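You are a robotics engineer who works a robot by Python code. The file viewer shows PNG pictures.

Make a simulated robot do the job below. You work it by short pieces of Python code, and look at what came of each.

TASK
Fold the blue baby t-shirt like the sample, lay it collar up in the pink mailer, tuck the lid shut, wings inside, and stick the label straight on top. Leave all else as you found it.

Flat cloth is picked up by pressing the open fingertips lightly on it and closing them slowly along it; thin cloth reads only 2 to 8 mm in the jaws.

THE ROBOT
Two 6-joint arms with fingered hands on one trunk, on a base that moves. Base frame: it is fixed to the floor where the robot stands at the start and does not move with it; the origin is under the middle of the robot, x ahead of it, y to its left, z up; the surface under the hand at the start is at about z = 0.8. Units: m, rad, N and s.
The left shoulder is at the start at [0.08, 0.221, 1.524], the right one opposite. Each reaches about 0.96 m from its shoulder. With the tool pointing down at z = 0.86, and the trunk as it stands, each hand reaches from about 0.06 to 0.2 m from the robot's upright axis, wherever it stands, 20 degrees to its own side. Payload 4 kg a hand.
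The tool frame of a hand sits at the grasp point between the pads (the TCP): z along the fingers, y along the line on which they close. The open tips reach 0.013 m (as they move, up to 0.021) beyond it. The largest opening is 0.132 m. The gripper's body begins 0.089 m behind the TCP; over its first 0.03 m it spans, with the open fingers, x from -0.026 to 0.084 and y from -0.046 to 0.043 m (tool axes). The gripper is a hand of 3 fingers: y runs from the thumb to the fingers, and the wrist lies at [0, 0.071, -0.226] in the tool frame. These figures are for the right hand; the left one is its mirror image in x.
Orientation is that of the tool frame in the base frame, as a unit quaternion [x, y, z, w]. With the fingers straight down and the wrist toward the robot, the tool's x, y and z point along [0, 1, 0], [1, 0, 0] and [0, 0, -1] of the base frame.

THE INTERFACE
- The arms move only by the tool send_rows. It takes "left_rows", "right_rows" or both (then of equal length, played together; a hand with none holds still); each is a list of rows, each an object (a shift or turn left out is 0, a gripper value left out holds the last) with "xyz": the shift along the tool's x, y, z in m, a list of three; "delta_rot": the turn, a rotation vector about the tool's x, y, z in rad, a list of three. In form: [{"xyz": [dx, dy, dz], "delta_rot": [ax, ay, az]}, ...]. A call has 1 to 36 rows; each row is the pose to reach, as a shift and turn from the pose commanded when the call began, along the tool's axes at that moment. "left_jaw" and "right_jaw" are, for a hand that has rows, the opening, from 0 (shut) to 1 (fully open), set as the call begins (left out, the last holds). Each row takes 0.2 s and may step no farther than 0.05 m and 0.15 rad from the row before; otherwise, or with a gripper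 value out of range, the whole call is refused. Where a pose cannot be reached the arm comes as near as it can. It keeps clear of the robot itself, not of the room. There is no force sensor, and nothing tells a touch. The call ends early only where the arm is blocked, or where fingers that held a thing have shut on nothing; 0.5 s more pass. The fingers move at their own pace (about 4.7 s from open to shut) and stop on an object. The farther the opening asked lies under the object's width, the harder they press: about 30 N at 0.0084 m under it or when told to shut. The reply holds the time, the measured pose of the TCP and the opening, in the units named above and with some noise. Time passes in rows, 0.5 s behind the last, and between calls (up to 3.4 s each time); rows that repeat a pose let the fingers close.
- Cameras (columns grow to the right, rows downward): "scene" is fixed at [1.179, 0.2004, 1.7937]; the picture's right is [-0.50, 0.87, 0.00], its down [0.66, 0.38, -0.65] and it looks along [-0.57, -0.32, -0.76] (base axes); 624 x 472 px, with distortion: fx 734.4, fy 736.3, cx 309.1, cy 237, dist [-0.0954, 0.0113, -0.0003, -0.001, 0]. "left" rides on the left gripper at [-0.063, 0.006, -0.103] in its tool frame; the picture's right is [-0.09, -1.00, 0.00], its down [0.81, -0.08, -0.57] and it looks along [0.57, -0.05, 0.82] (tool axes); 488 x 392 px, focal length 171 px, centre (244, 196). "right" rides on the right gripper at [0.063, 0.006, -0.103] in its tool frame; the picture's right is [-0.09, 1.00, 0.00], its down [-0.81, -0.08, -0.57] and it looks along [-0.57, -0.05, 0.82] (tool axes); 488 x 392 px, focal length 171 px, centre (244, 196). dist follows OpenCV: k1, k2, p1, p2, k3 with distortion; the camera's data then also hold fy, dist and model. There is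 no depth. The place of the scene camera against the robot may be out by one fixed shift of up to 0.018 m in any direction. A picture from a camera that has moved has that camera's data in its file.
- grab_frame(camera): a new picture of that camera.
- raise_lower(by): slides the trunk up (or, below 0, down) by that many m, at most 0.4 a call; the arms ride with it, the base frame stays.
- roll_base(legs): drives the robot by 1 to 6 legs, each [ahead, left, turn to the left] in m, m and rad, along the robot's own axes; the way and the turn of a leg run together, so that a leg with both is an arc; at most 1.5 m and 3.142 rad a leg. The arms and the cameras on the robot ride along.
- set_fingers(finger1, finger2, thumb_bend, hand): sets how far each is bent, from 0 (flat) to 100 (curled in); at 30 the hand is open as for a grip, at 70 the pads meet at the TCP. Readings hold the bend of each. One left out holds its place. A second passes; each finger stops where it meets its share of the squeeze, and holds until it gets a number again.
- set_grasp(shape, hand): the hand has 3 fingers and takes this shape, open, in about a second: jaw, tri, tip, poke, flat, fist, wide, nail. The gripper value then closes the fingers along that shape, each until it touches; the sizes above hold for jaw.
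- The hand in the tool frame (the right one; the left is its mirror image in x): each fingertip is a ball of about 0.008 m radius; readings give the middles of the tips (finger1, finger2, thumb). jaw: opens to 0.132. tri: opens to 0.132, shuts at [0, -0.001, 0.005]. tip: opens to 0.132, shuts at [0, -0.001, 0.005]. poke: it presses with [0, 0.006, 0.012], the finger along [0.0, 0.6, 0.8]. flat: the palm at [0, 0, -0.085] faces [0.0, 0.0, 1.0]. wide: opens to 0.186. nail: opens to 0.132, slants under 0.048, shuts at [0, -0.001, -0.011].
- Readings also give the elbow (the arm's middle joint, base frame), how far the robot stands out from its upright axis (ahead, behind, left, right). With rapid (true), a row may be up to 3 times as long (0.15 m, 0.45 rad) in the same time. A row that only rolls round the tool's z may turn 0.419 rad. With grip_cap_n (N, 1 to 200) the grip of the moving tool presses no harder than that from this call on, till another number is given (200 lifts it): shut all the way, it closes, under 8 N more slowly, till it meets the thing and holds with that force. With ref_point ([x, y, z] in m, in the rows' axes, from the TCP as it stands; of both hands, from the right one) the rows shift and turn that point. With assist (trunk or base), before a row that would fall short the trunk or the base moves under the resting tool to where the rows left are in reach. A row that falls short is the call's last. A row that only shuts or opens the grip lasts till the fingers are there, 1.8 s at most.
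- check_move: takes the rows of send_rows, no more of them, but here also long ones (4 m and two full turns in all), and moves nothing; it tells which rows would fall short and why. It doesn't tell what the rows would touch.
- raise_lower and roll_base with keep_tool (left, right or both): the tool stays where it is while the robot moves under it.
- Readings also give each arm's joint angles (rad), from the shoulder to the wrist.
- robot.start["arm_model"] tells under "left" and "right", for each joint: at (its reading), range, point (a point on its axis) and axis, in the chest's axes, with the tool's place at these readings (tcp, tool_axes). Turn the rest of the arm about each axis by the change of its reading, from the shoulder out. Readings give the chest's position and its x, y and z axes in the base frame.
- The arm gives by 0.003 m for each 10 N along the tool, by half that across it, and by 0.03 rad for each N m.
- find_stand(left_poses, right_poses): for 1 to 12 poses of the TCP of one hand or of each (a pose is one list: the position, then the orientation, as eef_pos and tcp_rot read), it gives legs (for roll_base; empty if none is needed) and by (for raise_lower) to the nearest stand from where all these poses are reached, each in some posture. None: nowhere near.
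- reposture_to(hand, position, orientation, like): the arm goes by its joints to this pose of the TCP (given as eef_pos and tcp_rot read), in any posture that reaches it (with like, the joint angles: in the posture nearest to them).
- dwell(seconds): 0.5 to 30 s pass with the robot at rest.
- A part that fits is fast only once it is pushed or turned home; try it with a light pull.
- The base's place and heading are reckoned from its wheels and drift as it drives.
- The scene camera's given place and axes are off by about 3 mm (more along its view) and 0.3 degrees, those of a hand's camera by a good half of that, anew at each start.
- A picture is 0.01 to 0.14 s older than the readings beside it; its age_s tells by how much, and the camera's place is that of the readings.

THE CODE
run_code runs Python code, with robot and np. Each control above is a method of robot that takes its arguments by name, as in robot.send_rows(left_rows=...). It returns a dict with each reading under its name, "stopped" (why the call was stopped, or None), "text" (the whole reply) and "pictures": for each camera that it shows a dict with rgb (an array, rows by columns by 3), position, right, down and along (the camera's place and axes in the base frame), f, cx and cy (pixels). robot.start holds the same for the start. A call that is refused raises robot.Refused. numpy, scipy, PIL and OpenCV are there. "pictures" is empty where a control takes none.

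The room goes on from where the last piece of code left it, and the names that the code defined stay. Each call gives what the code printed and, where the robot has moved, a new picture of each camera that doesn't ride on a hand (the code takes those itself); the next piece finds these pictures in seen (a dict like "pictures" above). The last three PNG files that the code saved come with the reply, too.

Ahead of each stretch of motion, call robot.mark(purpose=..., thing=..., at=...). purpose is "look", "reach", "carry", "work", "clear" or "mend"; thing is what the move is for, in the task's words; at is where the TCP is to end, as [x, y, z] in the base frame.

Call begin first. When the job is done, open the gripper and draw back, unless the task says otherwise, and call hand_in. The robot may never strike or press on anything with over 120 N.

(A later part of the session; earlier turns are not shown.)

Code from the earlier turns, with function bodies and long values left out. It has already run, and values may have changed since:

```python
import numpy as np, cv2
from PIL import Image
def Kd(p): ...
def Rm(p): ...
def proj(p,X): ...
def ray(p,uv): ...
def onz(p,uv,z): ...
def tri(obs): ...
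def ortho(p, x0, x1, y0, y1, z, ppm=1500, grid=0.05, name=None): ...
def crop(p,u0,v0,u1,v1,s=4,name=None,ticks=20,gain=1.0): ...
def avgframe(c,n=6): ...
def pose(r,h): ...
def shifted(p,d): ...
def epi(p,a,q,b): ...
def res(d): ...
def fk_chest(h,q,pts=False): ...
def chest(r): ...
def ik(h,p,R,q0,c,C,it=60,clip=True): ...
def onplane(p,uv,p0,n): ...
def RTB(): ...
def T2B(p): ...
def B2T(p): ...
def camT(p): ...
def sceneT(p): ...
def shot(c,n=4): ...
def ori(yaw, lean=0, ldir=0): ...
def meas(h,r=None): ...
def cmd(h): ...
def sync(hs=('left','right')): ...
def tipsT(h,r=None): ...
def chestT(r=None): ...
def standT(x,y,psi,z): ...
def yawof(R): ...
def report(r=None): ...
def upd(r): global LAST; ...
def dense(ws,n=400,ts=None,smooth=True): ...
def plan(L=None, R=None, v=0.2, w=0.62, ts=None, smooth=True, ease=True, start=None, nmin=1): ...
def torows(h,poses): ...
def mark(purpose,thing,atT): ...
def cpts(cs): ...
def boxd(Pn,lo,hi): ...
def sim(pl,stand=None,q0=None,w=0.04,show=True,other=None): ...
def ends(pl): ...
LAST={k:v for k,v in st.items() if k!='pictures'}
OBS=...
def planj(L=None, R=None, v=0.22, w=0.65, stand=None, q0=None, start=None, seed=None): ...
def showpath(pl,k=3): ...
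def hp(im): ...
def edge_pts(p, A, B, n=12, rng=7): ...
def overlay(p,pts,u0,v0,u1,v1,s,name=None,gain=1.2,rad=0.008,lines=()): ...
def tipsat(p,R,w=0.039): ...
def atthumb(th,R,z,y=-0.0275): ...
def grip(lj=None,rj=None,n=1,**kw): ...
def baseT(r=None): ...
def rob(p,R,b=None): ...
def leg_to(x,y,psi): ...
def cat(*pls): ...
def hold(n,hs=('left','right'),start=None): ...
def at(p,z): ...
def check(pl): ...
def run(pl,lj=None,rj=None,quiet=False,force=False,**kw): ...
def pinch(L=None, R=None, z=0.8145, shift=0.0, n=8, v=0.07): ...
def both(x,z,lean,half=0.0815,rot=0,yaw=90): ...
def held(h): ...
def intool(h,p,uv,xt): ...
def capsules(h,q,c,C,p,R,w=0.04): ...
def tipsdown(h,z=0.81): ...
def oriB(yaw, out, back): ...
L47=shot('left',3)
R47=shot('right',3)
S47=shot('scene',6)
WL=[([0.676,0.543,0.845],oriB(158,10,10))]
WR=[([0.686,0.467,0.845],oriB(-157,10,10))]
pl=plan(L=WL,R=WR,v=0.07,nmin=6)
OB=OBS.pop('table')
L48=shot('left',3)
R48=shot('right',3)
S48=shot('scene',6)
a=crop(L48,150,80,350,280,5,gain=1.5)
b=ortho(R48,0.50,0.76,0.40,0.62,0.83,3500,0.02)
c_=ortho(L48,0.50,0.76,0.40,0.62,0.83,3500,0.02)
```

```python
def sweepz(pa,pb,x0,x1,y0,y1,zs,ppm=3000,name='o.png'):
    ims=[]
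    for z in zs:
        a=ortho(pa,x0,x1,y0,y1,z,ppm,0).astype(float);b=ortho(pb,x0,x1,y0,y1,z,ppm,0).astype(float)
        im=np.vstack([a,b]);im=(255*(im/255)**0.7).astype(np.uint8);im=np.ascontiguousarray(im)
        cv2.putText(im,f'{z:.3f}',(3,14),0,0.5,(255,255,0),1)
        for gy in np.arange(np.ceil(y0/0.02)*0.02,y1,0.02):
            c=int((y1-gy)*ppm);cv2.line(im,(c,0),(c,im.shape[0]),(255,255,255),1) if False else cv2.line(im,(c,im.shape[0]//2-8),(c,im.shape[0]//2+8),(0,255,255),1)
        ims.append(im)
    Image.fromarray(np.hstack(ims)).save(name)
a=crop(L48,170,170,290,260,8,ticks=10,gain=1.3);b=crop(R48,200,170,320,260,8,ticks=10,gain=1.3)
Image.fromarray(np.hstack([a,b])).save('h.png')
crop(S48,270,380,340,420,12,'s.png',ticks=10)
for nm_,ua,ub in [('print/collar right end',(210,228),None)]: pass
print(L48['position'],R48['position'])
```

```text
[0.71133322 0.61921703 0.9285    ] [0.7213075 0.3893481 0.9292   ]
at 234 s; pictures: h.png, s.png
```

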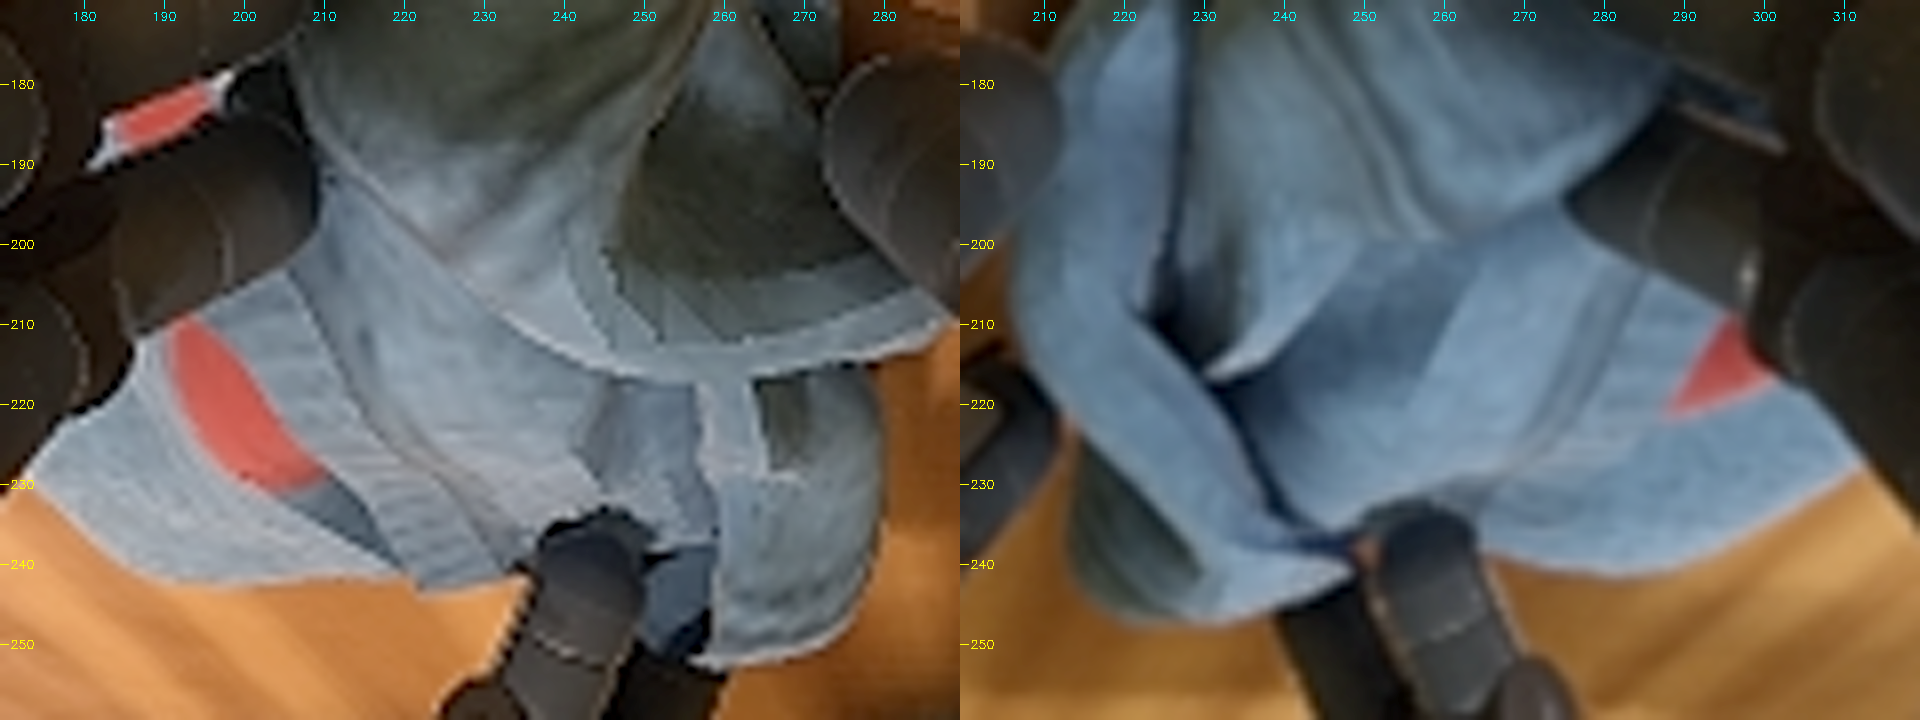

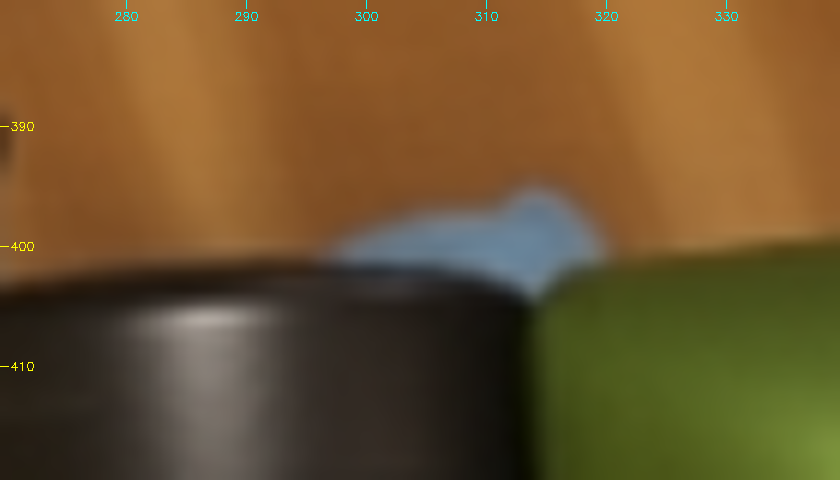

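```python
def atf(F,Rr,w): # TCP for the middle of the two fingertips at F
    return np.array(F)-Rr.apply([0,0.008+w/2,0.005])
def fw(F,Rr,w): return (atf(F,Rr,w),Rr)
w1=0.045
WL=[fw([0.665,0.552,0.838],oriB(158,9,4),w1),fw([0.700,0.552,0.832],oriB(160,8,-6),w1)]
WR=[fw([0.670,0.457,0.838],oriB(-157,9,4),w1),fw([0.703,0.458,0.832],oriB(-159,8,-6),w1)]
pl=plan(L=WL,R=WR,v=0.08)
OB=OBS.pop('table');sim(pl,w=w1);OBS['table']=OB
mark('work','collar end of the blue baby t-shirt',WR[-1][0])
run(pl)
L49=shot('left',3);R49=shot('right',3)
def pair(Lp,Rp,name='h.png',g=1.5):
    a=crop(Lp,130,80,350,290,4.5,gain=g);b=crop(Rp,140,80,360,290,4.5,gain=g)
    Image.fromarray(np.hstack([a,b])).save(name)
pair(L49,R49)
b=ortho(R49,0.52,0.80,0.40,0.62,0.825,3500,0.02)
c_=ortho(L49,0.52,0.80,0.40,0.62,0.825,3500,0.02)
Image.fromarray((255*(np.hstack([c_,b])/255)**0.7).astype(np.uint8)).save('o.png')
```

```text
rows 5 {'left-sign': (0.041, (4, 'thm')), 'right-sign': (0.04, (4, 'thm')), 'arms': (0.022, (4, 'neck', 'neck'))}
  left ikerr 0.0000 min [-0.23  0.35  1.17  0.25 -0.97  2.93] max [-0.21  0.37  1.19  0.32 -0.7   2.94] end [-0.23  0.36  1.17  0.25 -0.7   2.94] maxstep 0.08
  right ikerr 0.0000 min [-0.27  0.38  1.13  0.21 -0.94  2.96] max [-0.25  0.41  1.15  0.31 -0.68  2.99] end [-0.27  0.38  1.13  0.21 -0.68  2.99] maxstep 0.08
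t 235.2 stopped None
left T [0.7277 0.5423 0.8407] yaw 160.5 z [ 0.1  -0.14 -0.98] err mm [-0.2 -0.3 -0.7] rot 0.005 w 0.0459 bend [56.0, 56.0, 56.0] q [-0.23  0.34  0.    1.19  0.25 -0.71  2.94]
right T [0.7303 0.4668 0.84  ] yaw -159.4 z [ 0.1   0.14 -0.98] err mm [-0.4 -1.2 -1.4] rot 0.004 w 0.0453 bend [56.0, 56.0, 56.0] q [-0.28  0.37  0.    1.16  0.21 -0.69  2.99]
at 235 s; pictures: scene, h.png, o.png
```

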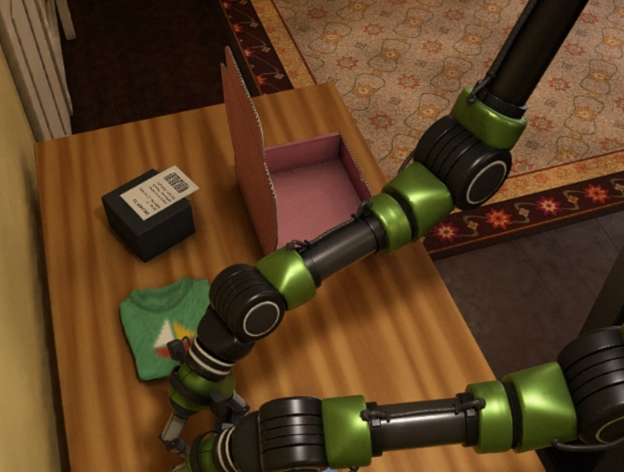

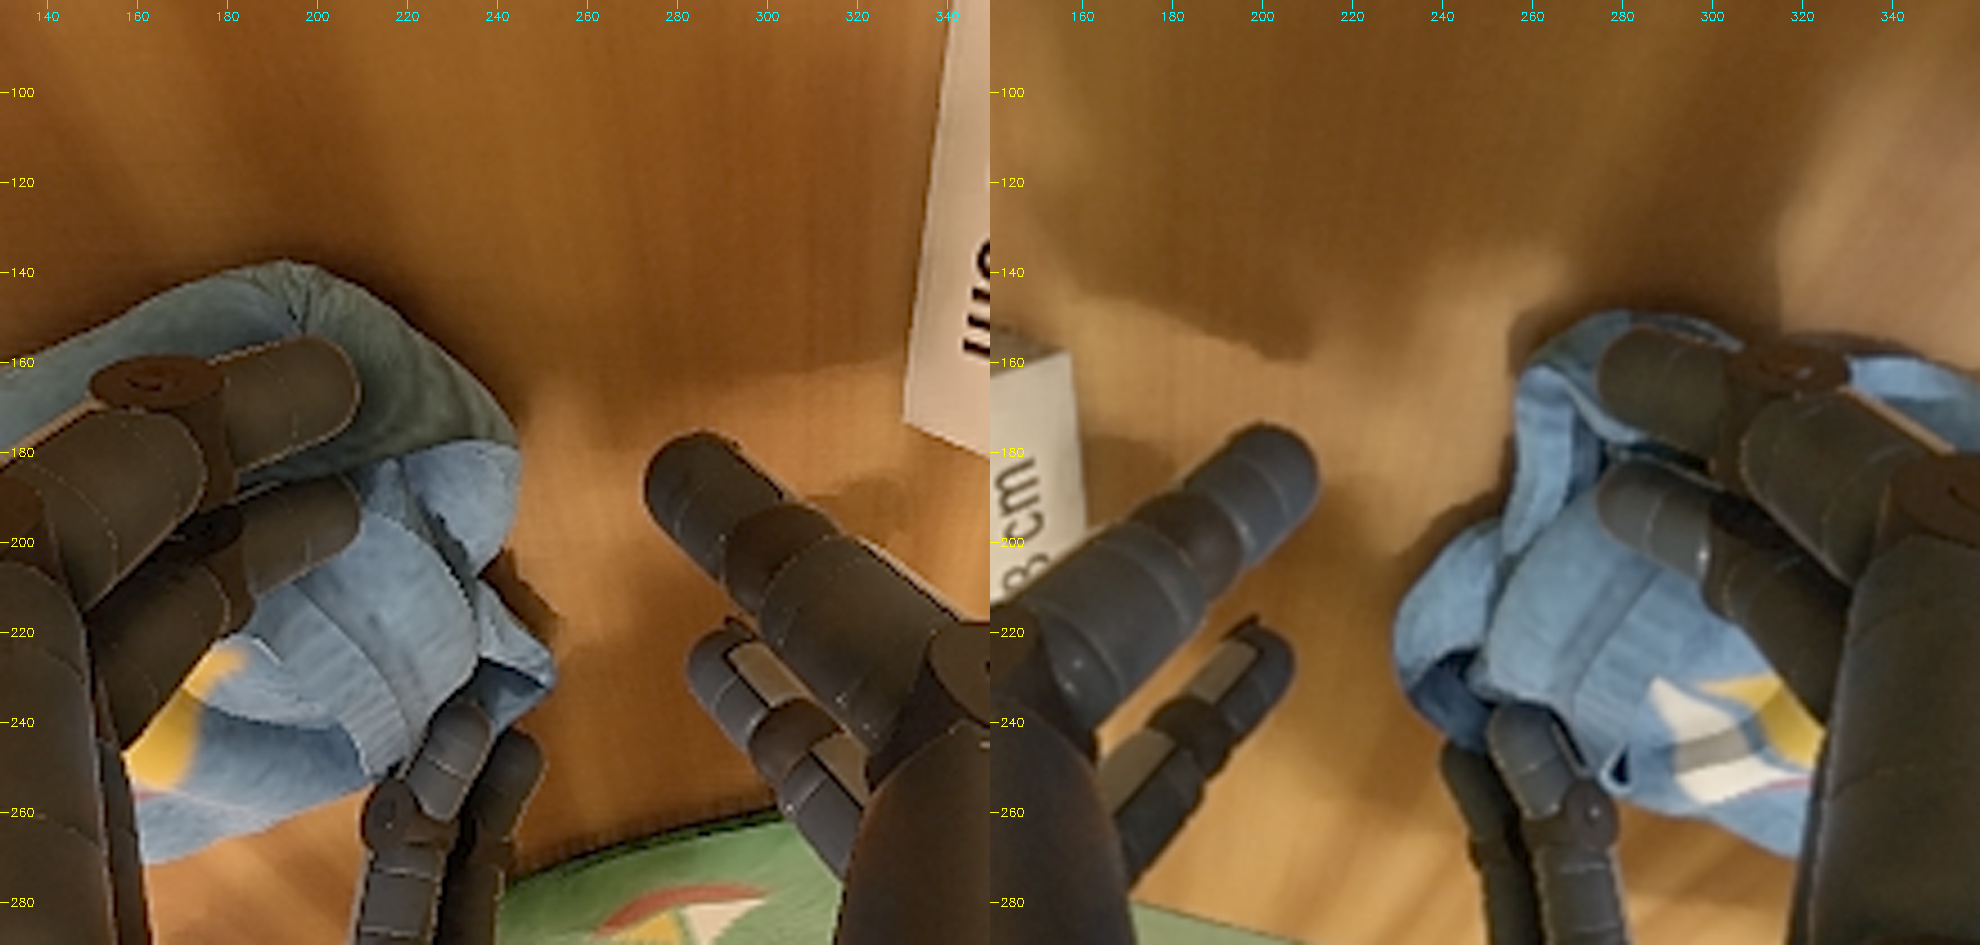

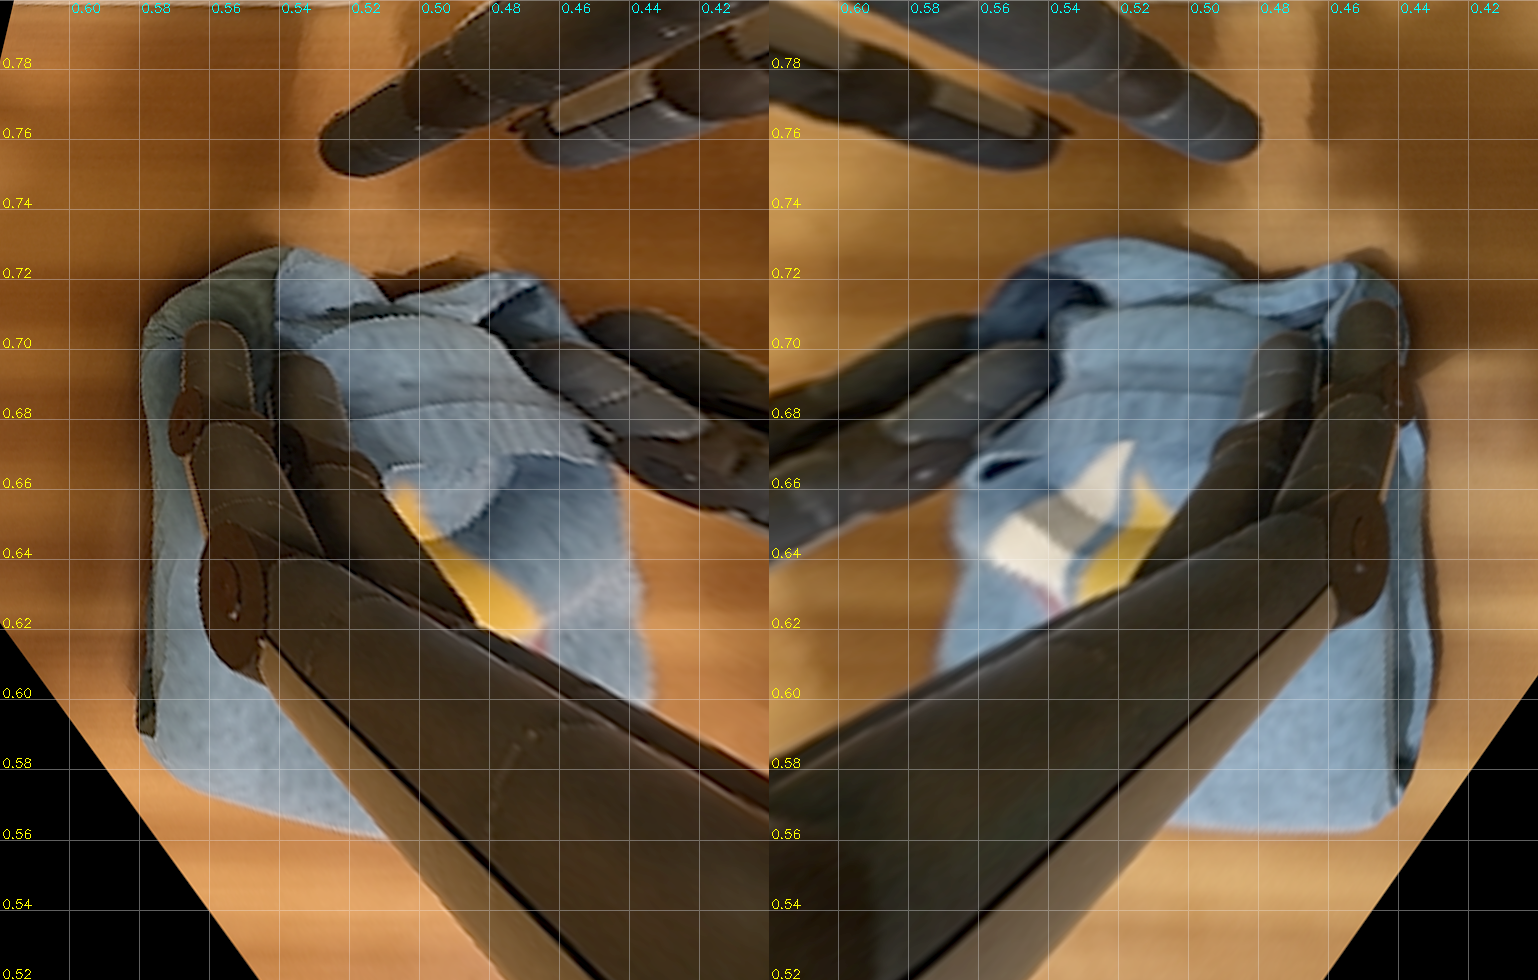

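```python
w2=0.030
WL=[fw([0.722,0.552,0.826],oriB(160,8,-8),w2),fw([0.745,0.553,0.820],oriB(160,8,-12),w2)]
WR=[fw([0.722,0.459,0.826],oriB(-158,8,-8),w2),fw([0.745,0.459,0.820],oriB(-158,8,-12),w2)]
pl=plan(L=WL,R=WR,v=0.05)
sim(pl,w=w2)
run(pl,lj=w2/0.132,rj=w2/0.132)
L50=shot('left',3);R50=shot('right',3)
pair(L50,R50)
b=ortho(R50,0.52,0.84,0.40,0.62,0.82,3000,0.02)
c_=ortho(L50,0.52,0.84,0.40,0.62,0.82,3000,0.02)
Image.fromarray((255*(np.hstack([c_,b])/255)**0.7).astype(np.uint8)).save('o.png')
```

```text
rows 5 {'left-sign': (0.01, (4, 'thm')), 'left-table': (0.011, (4, 'f1d')), 'right-sign': (0.015, (4, 'thm')), 'right-table': (0.011, (4, 'f1d')), 'arms': (0.024, (0, 'neck', 'neck'))}
  left ikerr 0.0000 min [-0.23  0.36  1.01  0.25 -0.68  2.84] max [-0.22  0.42  1.15  0.31 -0.51  2.92] end [-0.22  0.42  1.01  0.31 -0.51  2.84] maxstep 0.05
  right ikerr 0.0000 min [-0.27  0.39  0.98  0.22 -0.66  2.87] max [-0.26  0.44  1.11  0.27 -0.49  2.97] end [-0.26  0.44  0.98  0.27 -0.49  2.87] maxstep 0.05
t 236.8 stopped None
left T [0.7658 0.5461 0.8299] yaw 160.4 z [ 0.2  -0.14 -0.97] err mm [ 0.9 -0.1 -0.5] rot 0.004 w 0.0293 bend [61.0, 61.0, 61.0] q [-0.22  0.4   0.    1.04  0.3  -0.52  2.84]
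right T [0.7647 0.4655 0.8293] yaw -158.7 z [ 0.2   0.14 -0.97] err mm [-0.  -1.  -1.2] rot 0.008 w 0.0286 bend [61.0, 61.0, 61.0] q [-0.27  0.42  0.    1.01  0.25 -0.51  2.9 ]
at 237 s; pictures: scene, h.png, o.png
```

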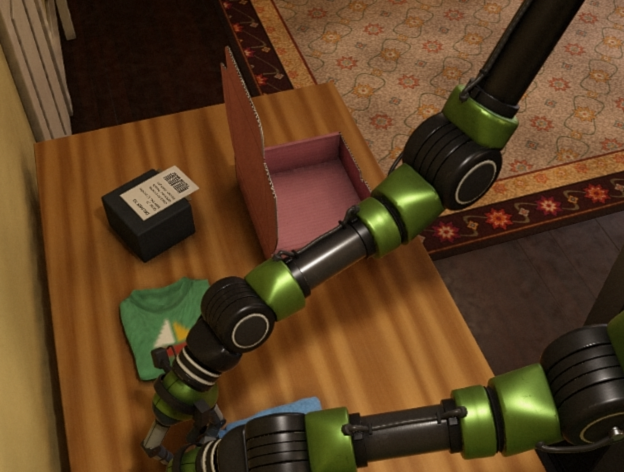

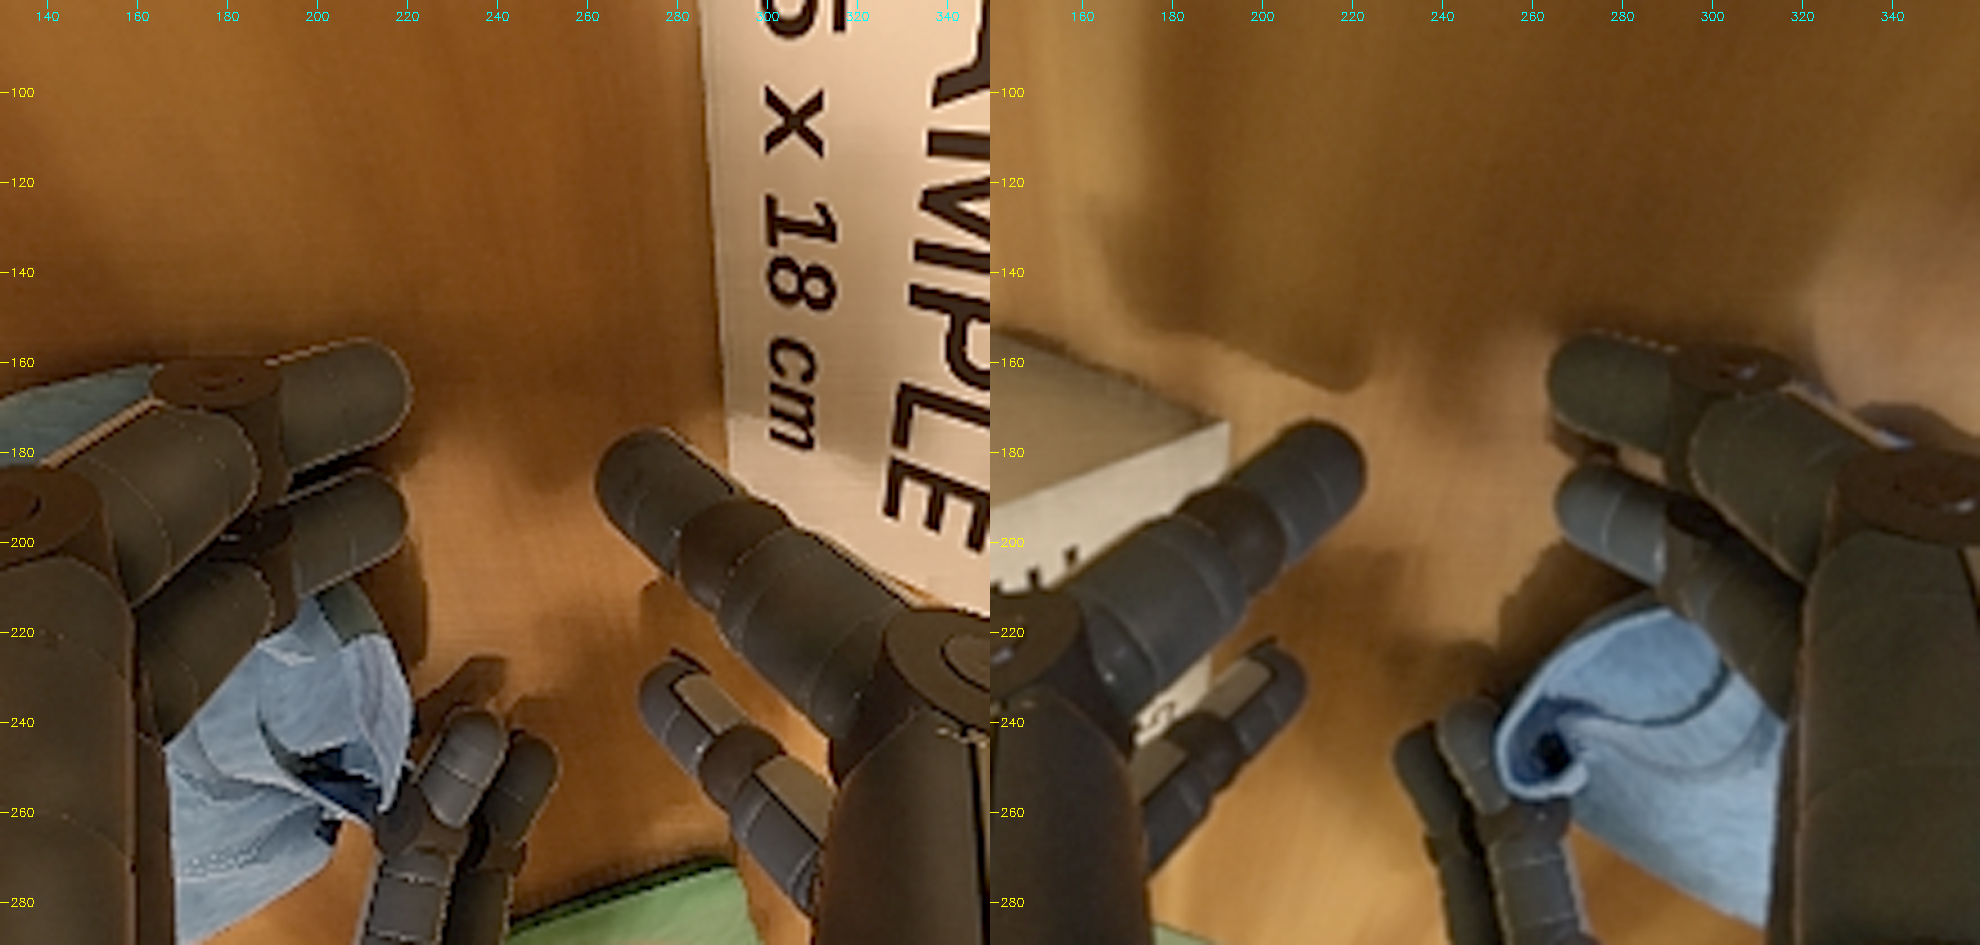

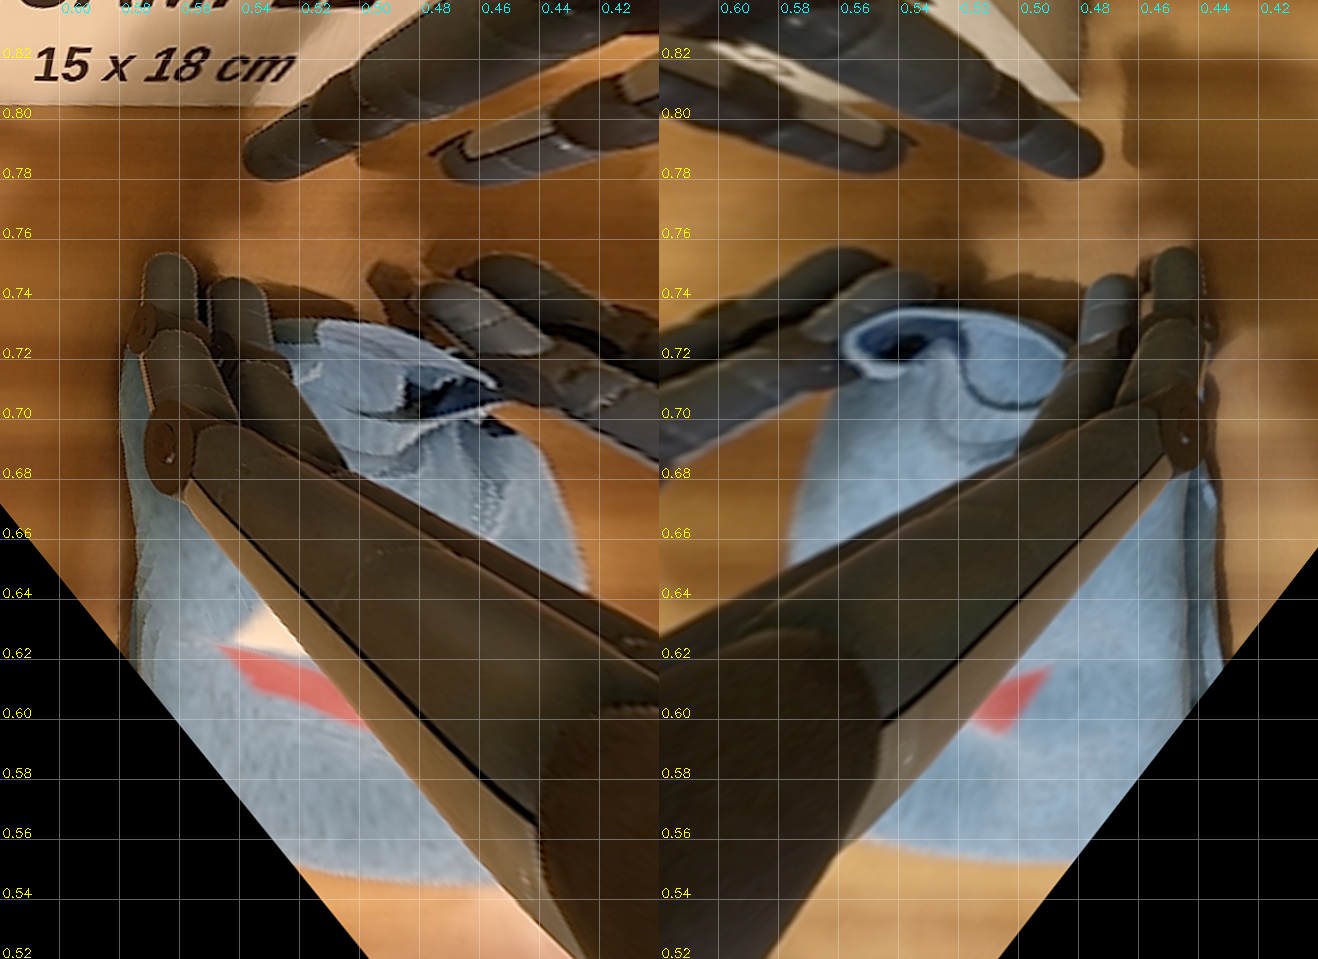

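```python
WL=[([0.770,0.560,0.860],oriB(158,8,-10)),([0.750,0.555,0.905],oriB(158,6,-4)),([0.700,0.530,0.915],oriB(155,4,0))]
WR=[([0.768,0.452,0.860],oriB(-156,8,-10)),([0.720,0.400,0.930],oriB(-140,5,-4)),([0.43,0.31,1.0],ori(-100))]
p1=plan(L=WL[:1],R=WR[:1],v=0.12,ease=False)
p2=plan(L=WL[1:],R=WR[1:],start=ends(p1),v=0.22)
pl=cat(p1,p2);sim(pl,w=0.03)
mark('clear','blue baby t-shirt',WL[-1][0])
run(pl)
L51=shot('left',4);R51=shot('right',3);S51=shot('scene',6)
crop(L51,100,60,400,320,4,'h.png',gain=1.3)
a=ortho(S51,0.52,0.80,0.40,0.62,0.82,3000,0.02)
c_=ortho(L51,0.52,0.80,0.40,0.62,0.82,3000,0.02)
Image.fromarray((255*(np.hstack([a,c_])/255)**0.8).astype(np.uint8)).save('o.png')
```

```text
rows 13 {'left-sign': (0.015, (0, 'thm')), 'left-table': (0.026, (0, 'f1d')), 'right-lid': (0.035, (8, 'wrist')), 'right-wings': (0.026, (9, 'f1p')), 'right-sign': (0.023, (0, 'thm')), 'right-table': (0.026, (0, 'f1d')), 'arms': (0.041, (0, 'neck', 'neck'))}
  left ikerr 0.0000 min [-0.28  0.36  1.05  0.18 -1.06  2.79] max [-0.19  0.43  1.42  0.34 -0.58  2.97] end [-0.28  0.36  1.42  0.18 -1.06  2.97] maxstep 0.11
  right ikerr 0.0000 min [-0.25 -0.2   1.03  0.3  -1.97  2.01] max [ 0.12  0.44  2.35  0.77 -0.57  2.84] end [ 0.12 -0.2   2.35  0.77 -1.97  2.01] maxstep 0.20
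t 240.4 stopped None
left T [0.6998 0.5296 0.9146] yaw 155.1 z [-0.   -0.07 -1.  ] err mm [-0.2 -0.4 -0.4] rot 0.004 w 0.0294 bend [61.0, 61.0, 61.0] q [-0.27  0.35  0.    1.43  0.18 -1.07  2.97]
right T [0.4297 0.3099 1.    ] yaw -100.3 z [-0.  0. -1.] err mm [-0.3 -0.1  0. ] rot 0.006 w 0.0286 bend [61.0, 61.0, 61.0] q [ 0.11 -0.21  0.    2.36  0.77 -1.96  2.02]
at 240 s; pictures: scene, h.png, o.png
```

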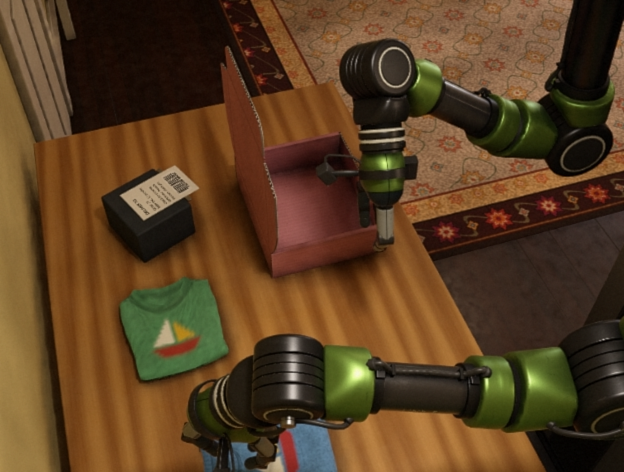

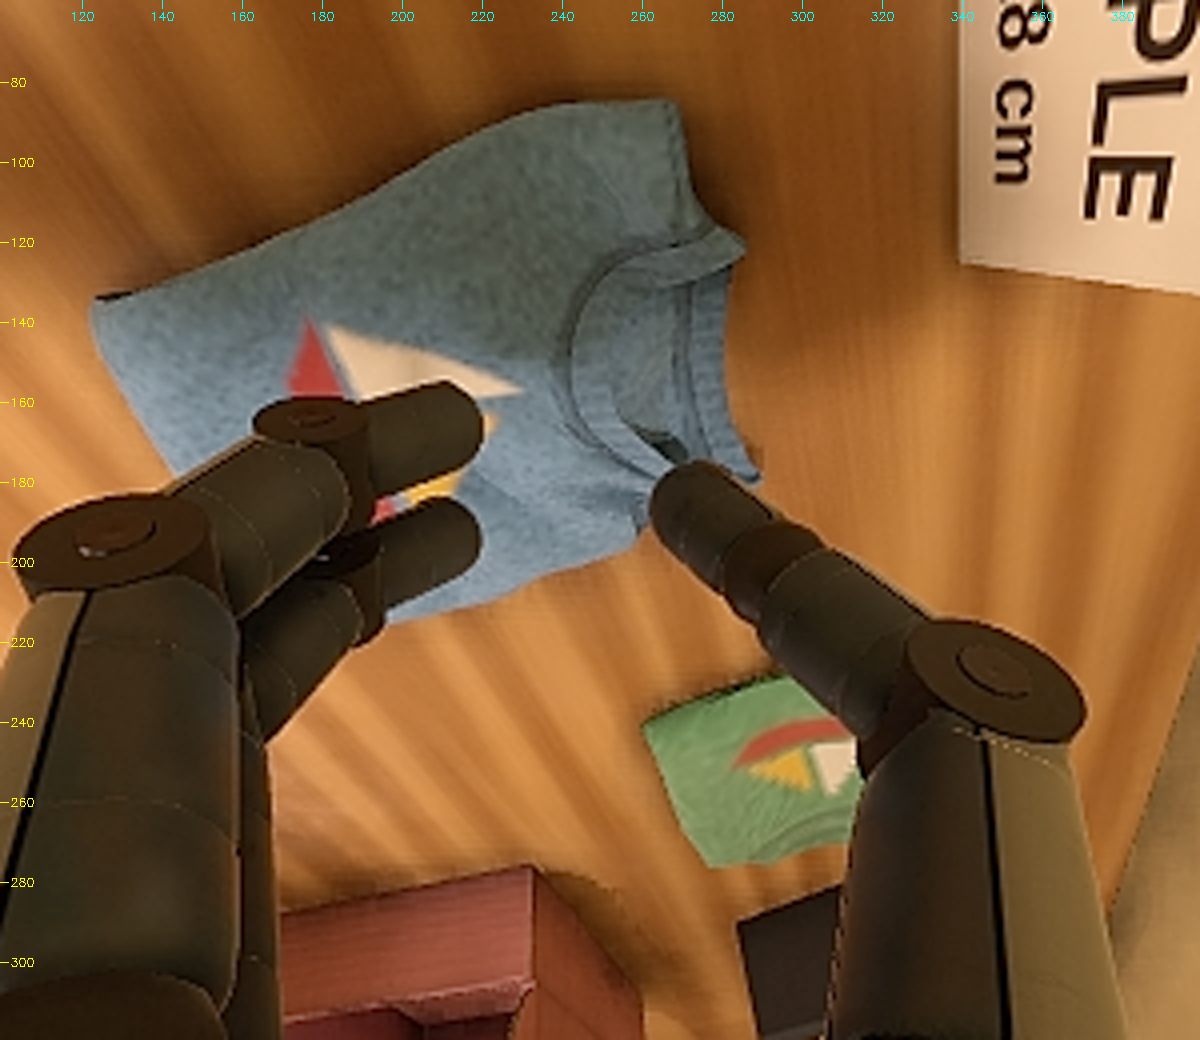

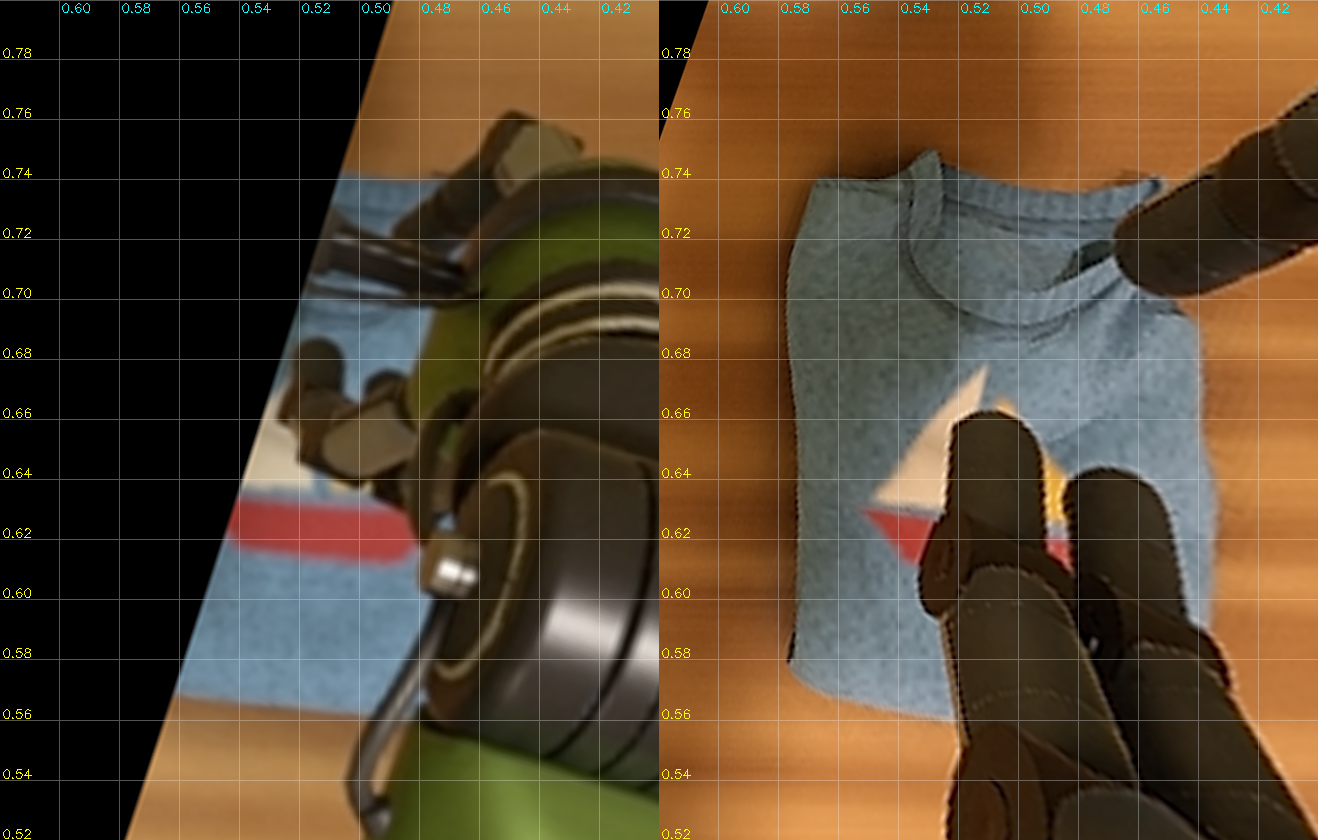

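```python
print(baseT(),chestT()[0],LAST.keys())
c0,C0=chestT();b0=baseT()
for yb in (0.08,0.14):
    stand=standT(c0[0],c0[1]-(b0[1]-yb),0,c0[2])
    q0={'left':LAST['left_joint angles'],'right':LAST['right_joint angles']}
    Rr0=(cmd('right')[0]-[0,b0[1]-yb,0],cmd('right')[1])
    q=np.array(q0['left'],float)
    for f_ in np.linspace(0,1,10):
        s_=standT(c0[0],c0[1]-f_*(b0[1]-yb),0,c0[2]);q,e=ik('left',*cmd('left'),q,*s_)
    print(yb,q.round(2),e);q0['left']=q
    pl=plan(L=[([0.62,0.51,0.87],ori(178)),([0.62,0.51,0.815],ori(178)),([0.65,0.51,0.93],ori(178)),([0.47,0.33,0.97],ori(130)),([0.455,0.06,0.95],ori(90)),([0.455,0.10,0.82],ori(90))])
    sim(pl,stand=stand,q0=q0,other=Rr0,w=0.03)
```

```text
(np.float64(0.06856868639335562), np.float64(0.4900451390192622), np.float64(0.3459682939891544)) [0.07077652 0.48893812 1.4448    ] dict_keys(['stopped', 'text', 't', 'left_eef_pos', 'left_tcp_rot', 'left_width', 'left_shape', 'left_bend', 'left_fingertips', 'left_joint angles', 'left_elbow', 'right_eef_pos', 'right_tcp_rot', 'right_width', 'right_shape', 'right_bend', 'right_fingertips', 'right_joint angles', 'right_elbow', "left joints allow a turn about the tool's z of", "right joints allow a turn about the tool's z of", 'trunk travel left (down, up)', 'robot x, y, heading', 'stands out', 'chest position', 'chest axes'])
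0.08 [ 0.51  0.51  0.    1.16  0.63 -1.3   2.16] 1.834918519518626e-07
rows 27 {'left-lid': (0.012, (22, 'cam')), 'left-wings': (0.012, (22, 'cam')), 'left-box': (-0.01, (26, 'f1p')), 'left-table': (0.007, (26, 'f1d'))}
  left ikerr 0.0000 min [-0.5  -0.2   1.28  0.33 -1.7   1.91] max [ 0.51  0.44  2.25  0.65 -0.98  2.64] end [-0.4  -0.12  1.74  0.65 -1.35  1.91] maxstep 0.16
0.14 [ 0.41  0.43  0.    1.3   0.58 -1.29  2.28] 1.169010172862401e-05
rows 27 {'left-lid': (0.012, (22, 'cam')), 'left-wings': (0.012, (22, 'cam')), 'left-box': (-0.01, (26, 'f1p')), 'left-table': (0.007, (26, 'f1d')), 'arms': (0.004, (22, 'palm', 'thp'))}
  left ikerr 0.0000 min [-0.64 -0.21  1.4   0.25 -1.6   2.04] max [ 0.41  0.36  2.26  0.61 -0.95  2.76] end [-0.55 -0.05  1.66  0.61 -1.26  2.04] maxstep 0.14
at 240 s; pictures: none, as the robot has not moved
```

```python
mark('reach','folded blue baby t-shirt',[0.625,0.508,0.815])
lg=leg_to(0.068,0.08,0.0);print(lg)
r=upd(robot.roll_base(legs=[lg],keep_tool='left'));sync();report();print(baseT());print(r['text'][:400])
L52=shot('left',4);R52=shot('right',4);S52=shot('scene',6)
a=ortho(S52,0.52,0.84,0.38,0.62,0.82,3000,0.02)
c_=ortho(L52,0.52,0.84,0.38,0.62,0.82,3000,0.02)
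Image.fromarray((255*(np.hstack([a,c_])/255)**0.8).astype(np.uint8)).save('o.png')
Image.fromarray(np.hstack([cv2.resize(L52['rgb'],None,fx=2,fy=2,interpolation=cv2.INTER_CUBIC),cv2.resize(R52['rgb'],None,fx=2,fy=2,interpolation=cv2.INTER_CUBIC)])).save('h.png')
```

```text
[-0.0018066695433154305, -0.4100421761885817, -0.006038285837618452]
t 249.1 stopped None
left T [0.7033 0.5221 0.9143] yaw 154.7 z [-0.   -0.07 -1.  ] err mm [0. 0. 0.] rot 0.000 w 0.0294 bend [61.0, 61.0, 61.0] q [ 0.52  0.51  0.    1.18  0.63 -1.31  2.17]
right T [ 0.4278 -0.1086  1.0002] yaw -101.0 z [-0. -0. -1.] err mm [0. 0. 0.] rot 0.000 w 0.0286 bend [61.0, 61.0, 61.0] q [ 0.11 -0.21  0.    2.36  0.77 -1.96  2.02]
(np.float64(0.06560627179632271), np.float64(0.07547959040269508), np.float64(-0.3988768396809165))
t: 249.1
left_eef_pos: [0.8789, -0.078, 0.9143]
left_tcp_rot: [-0.196, 0.98, -0.02, -0.029]
left_width: 0.0294
left_shape: jaw
left_bend: [61.0, 61.0, 61.0]
left_fingertips: [[-0.0122, 0.0223, 0.0052], [0.013, 0.0225, 0.0054], [0.0001, -0.0238, 0.0047]]
left_joint angles: [0.515, 0.506, 0.0, 1.185, 0.628, -1.314, 2.168]
left_elbow: [0.525, 0.076, 1.1359]
right_eef_pos: [0.2521, -0.3624, 1.0002]
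ri
at 249 s; pictures: scene, o.png, h.png
```

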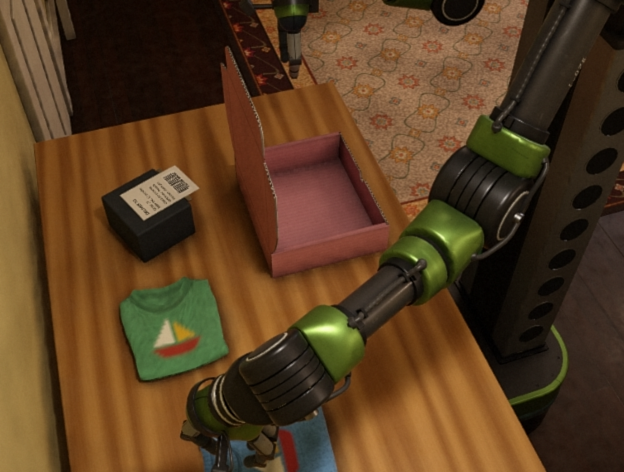

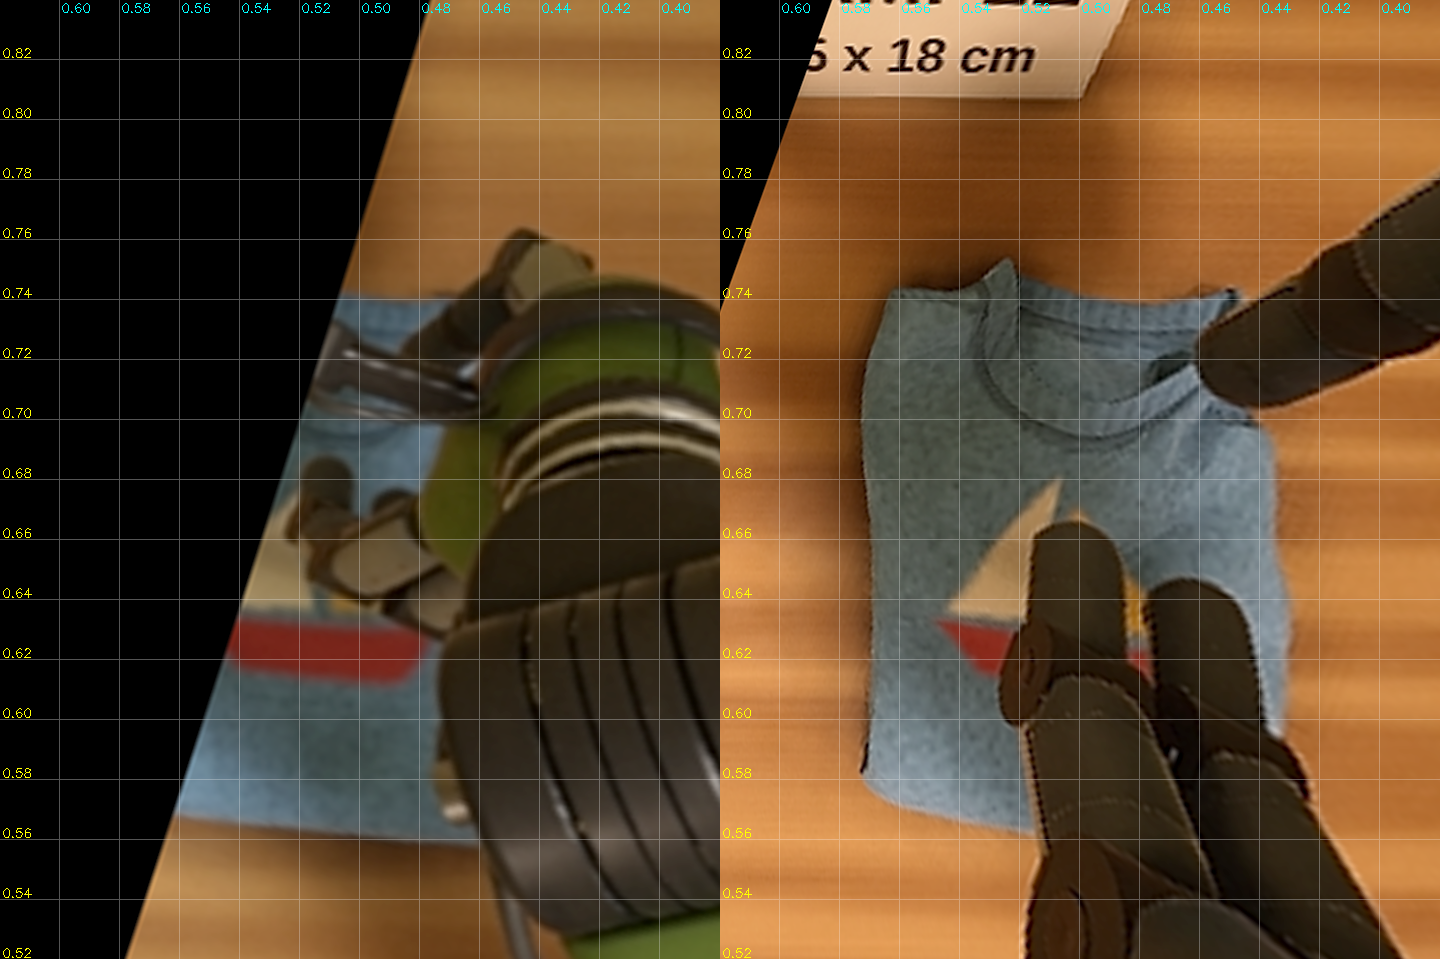

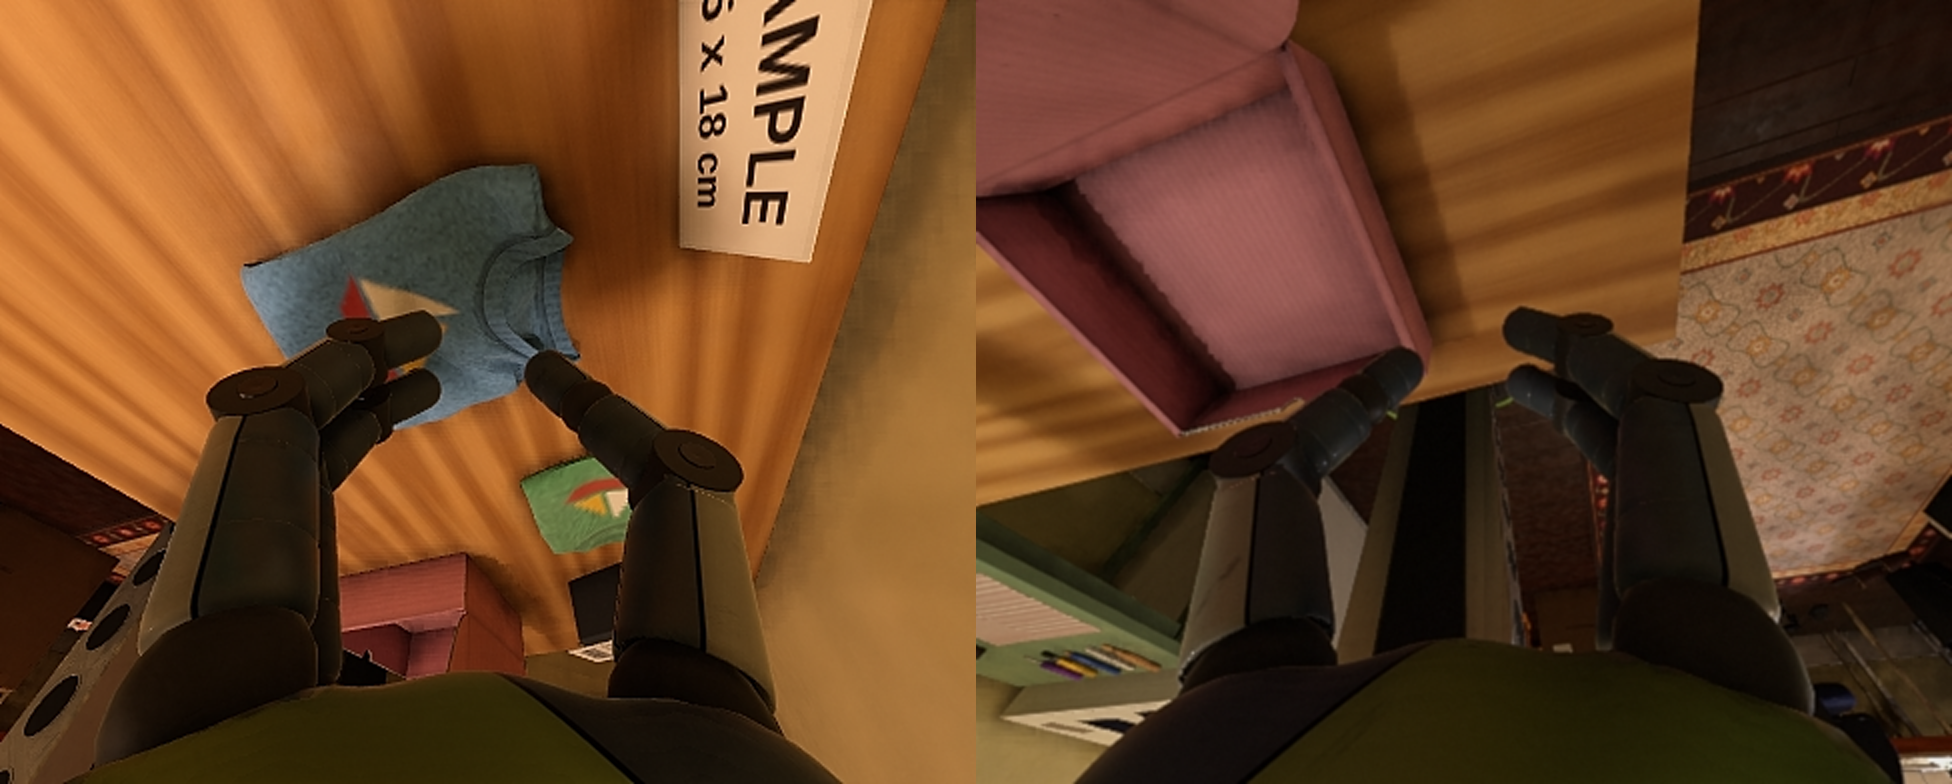

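```python
R52=shot('right',8);S52=shot('scene',10)
crop(S52,245,120,405,290,7,'s.png',ticks=10,gain=1.3)
crop(R52,0,0,240,230,5,'h.png',ticks=10,gain=1.4)
crop(L52,150,260,330,350,7,'o.png',ticks=10,gain=1.3)
```

```text
at 249 s; pictures: s.png, h.png, o.png
```

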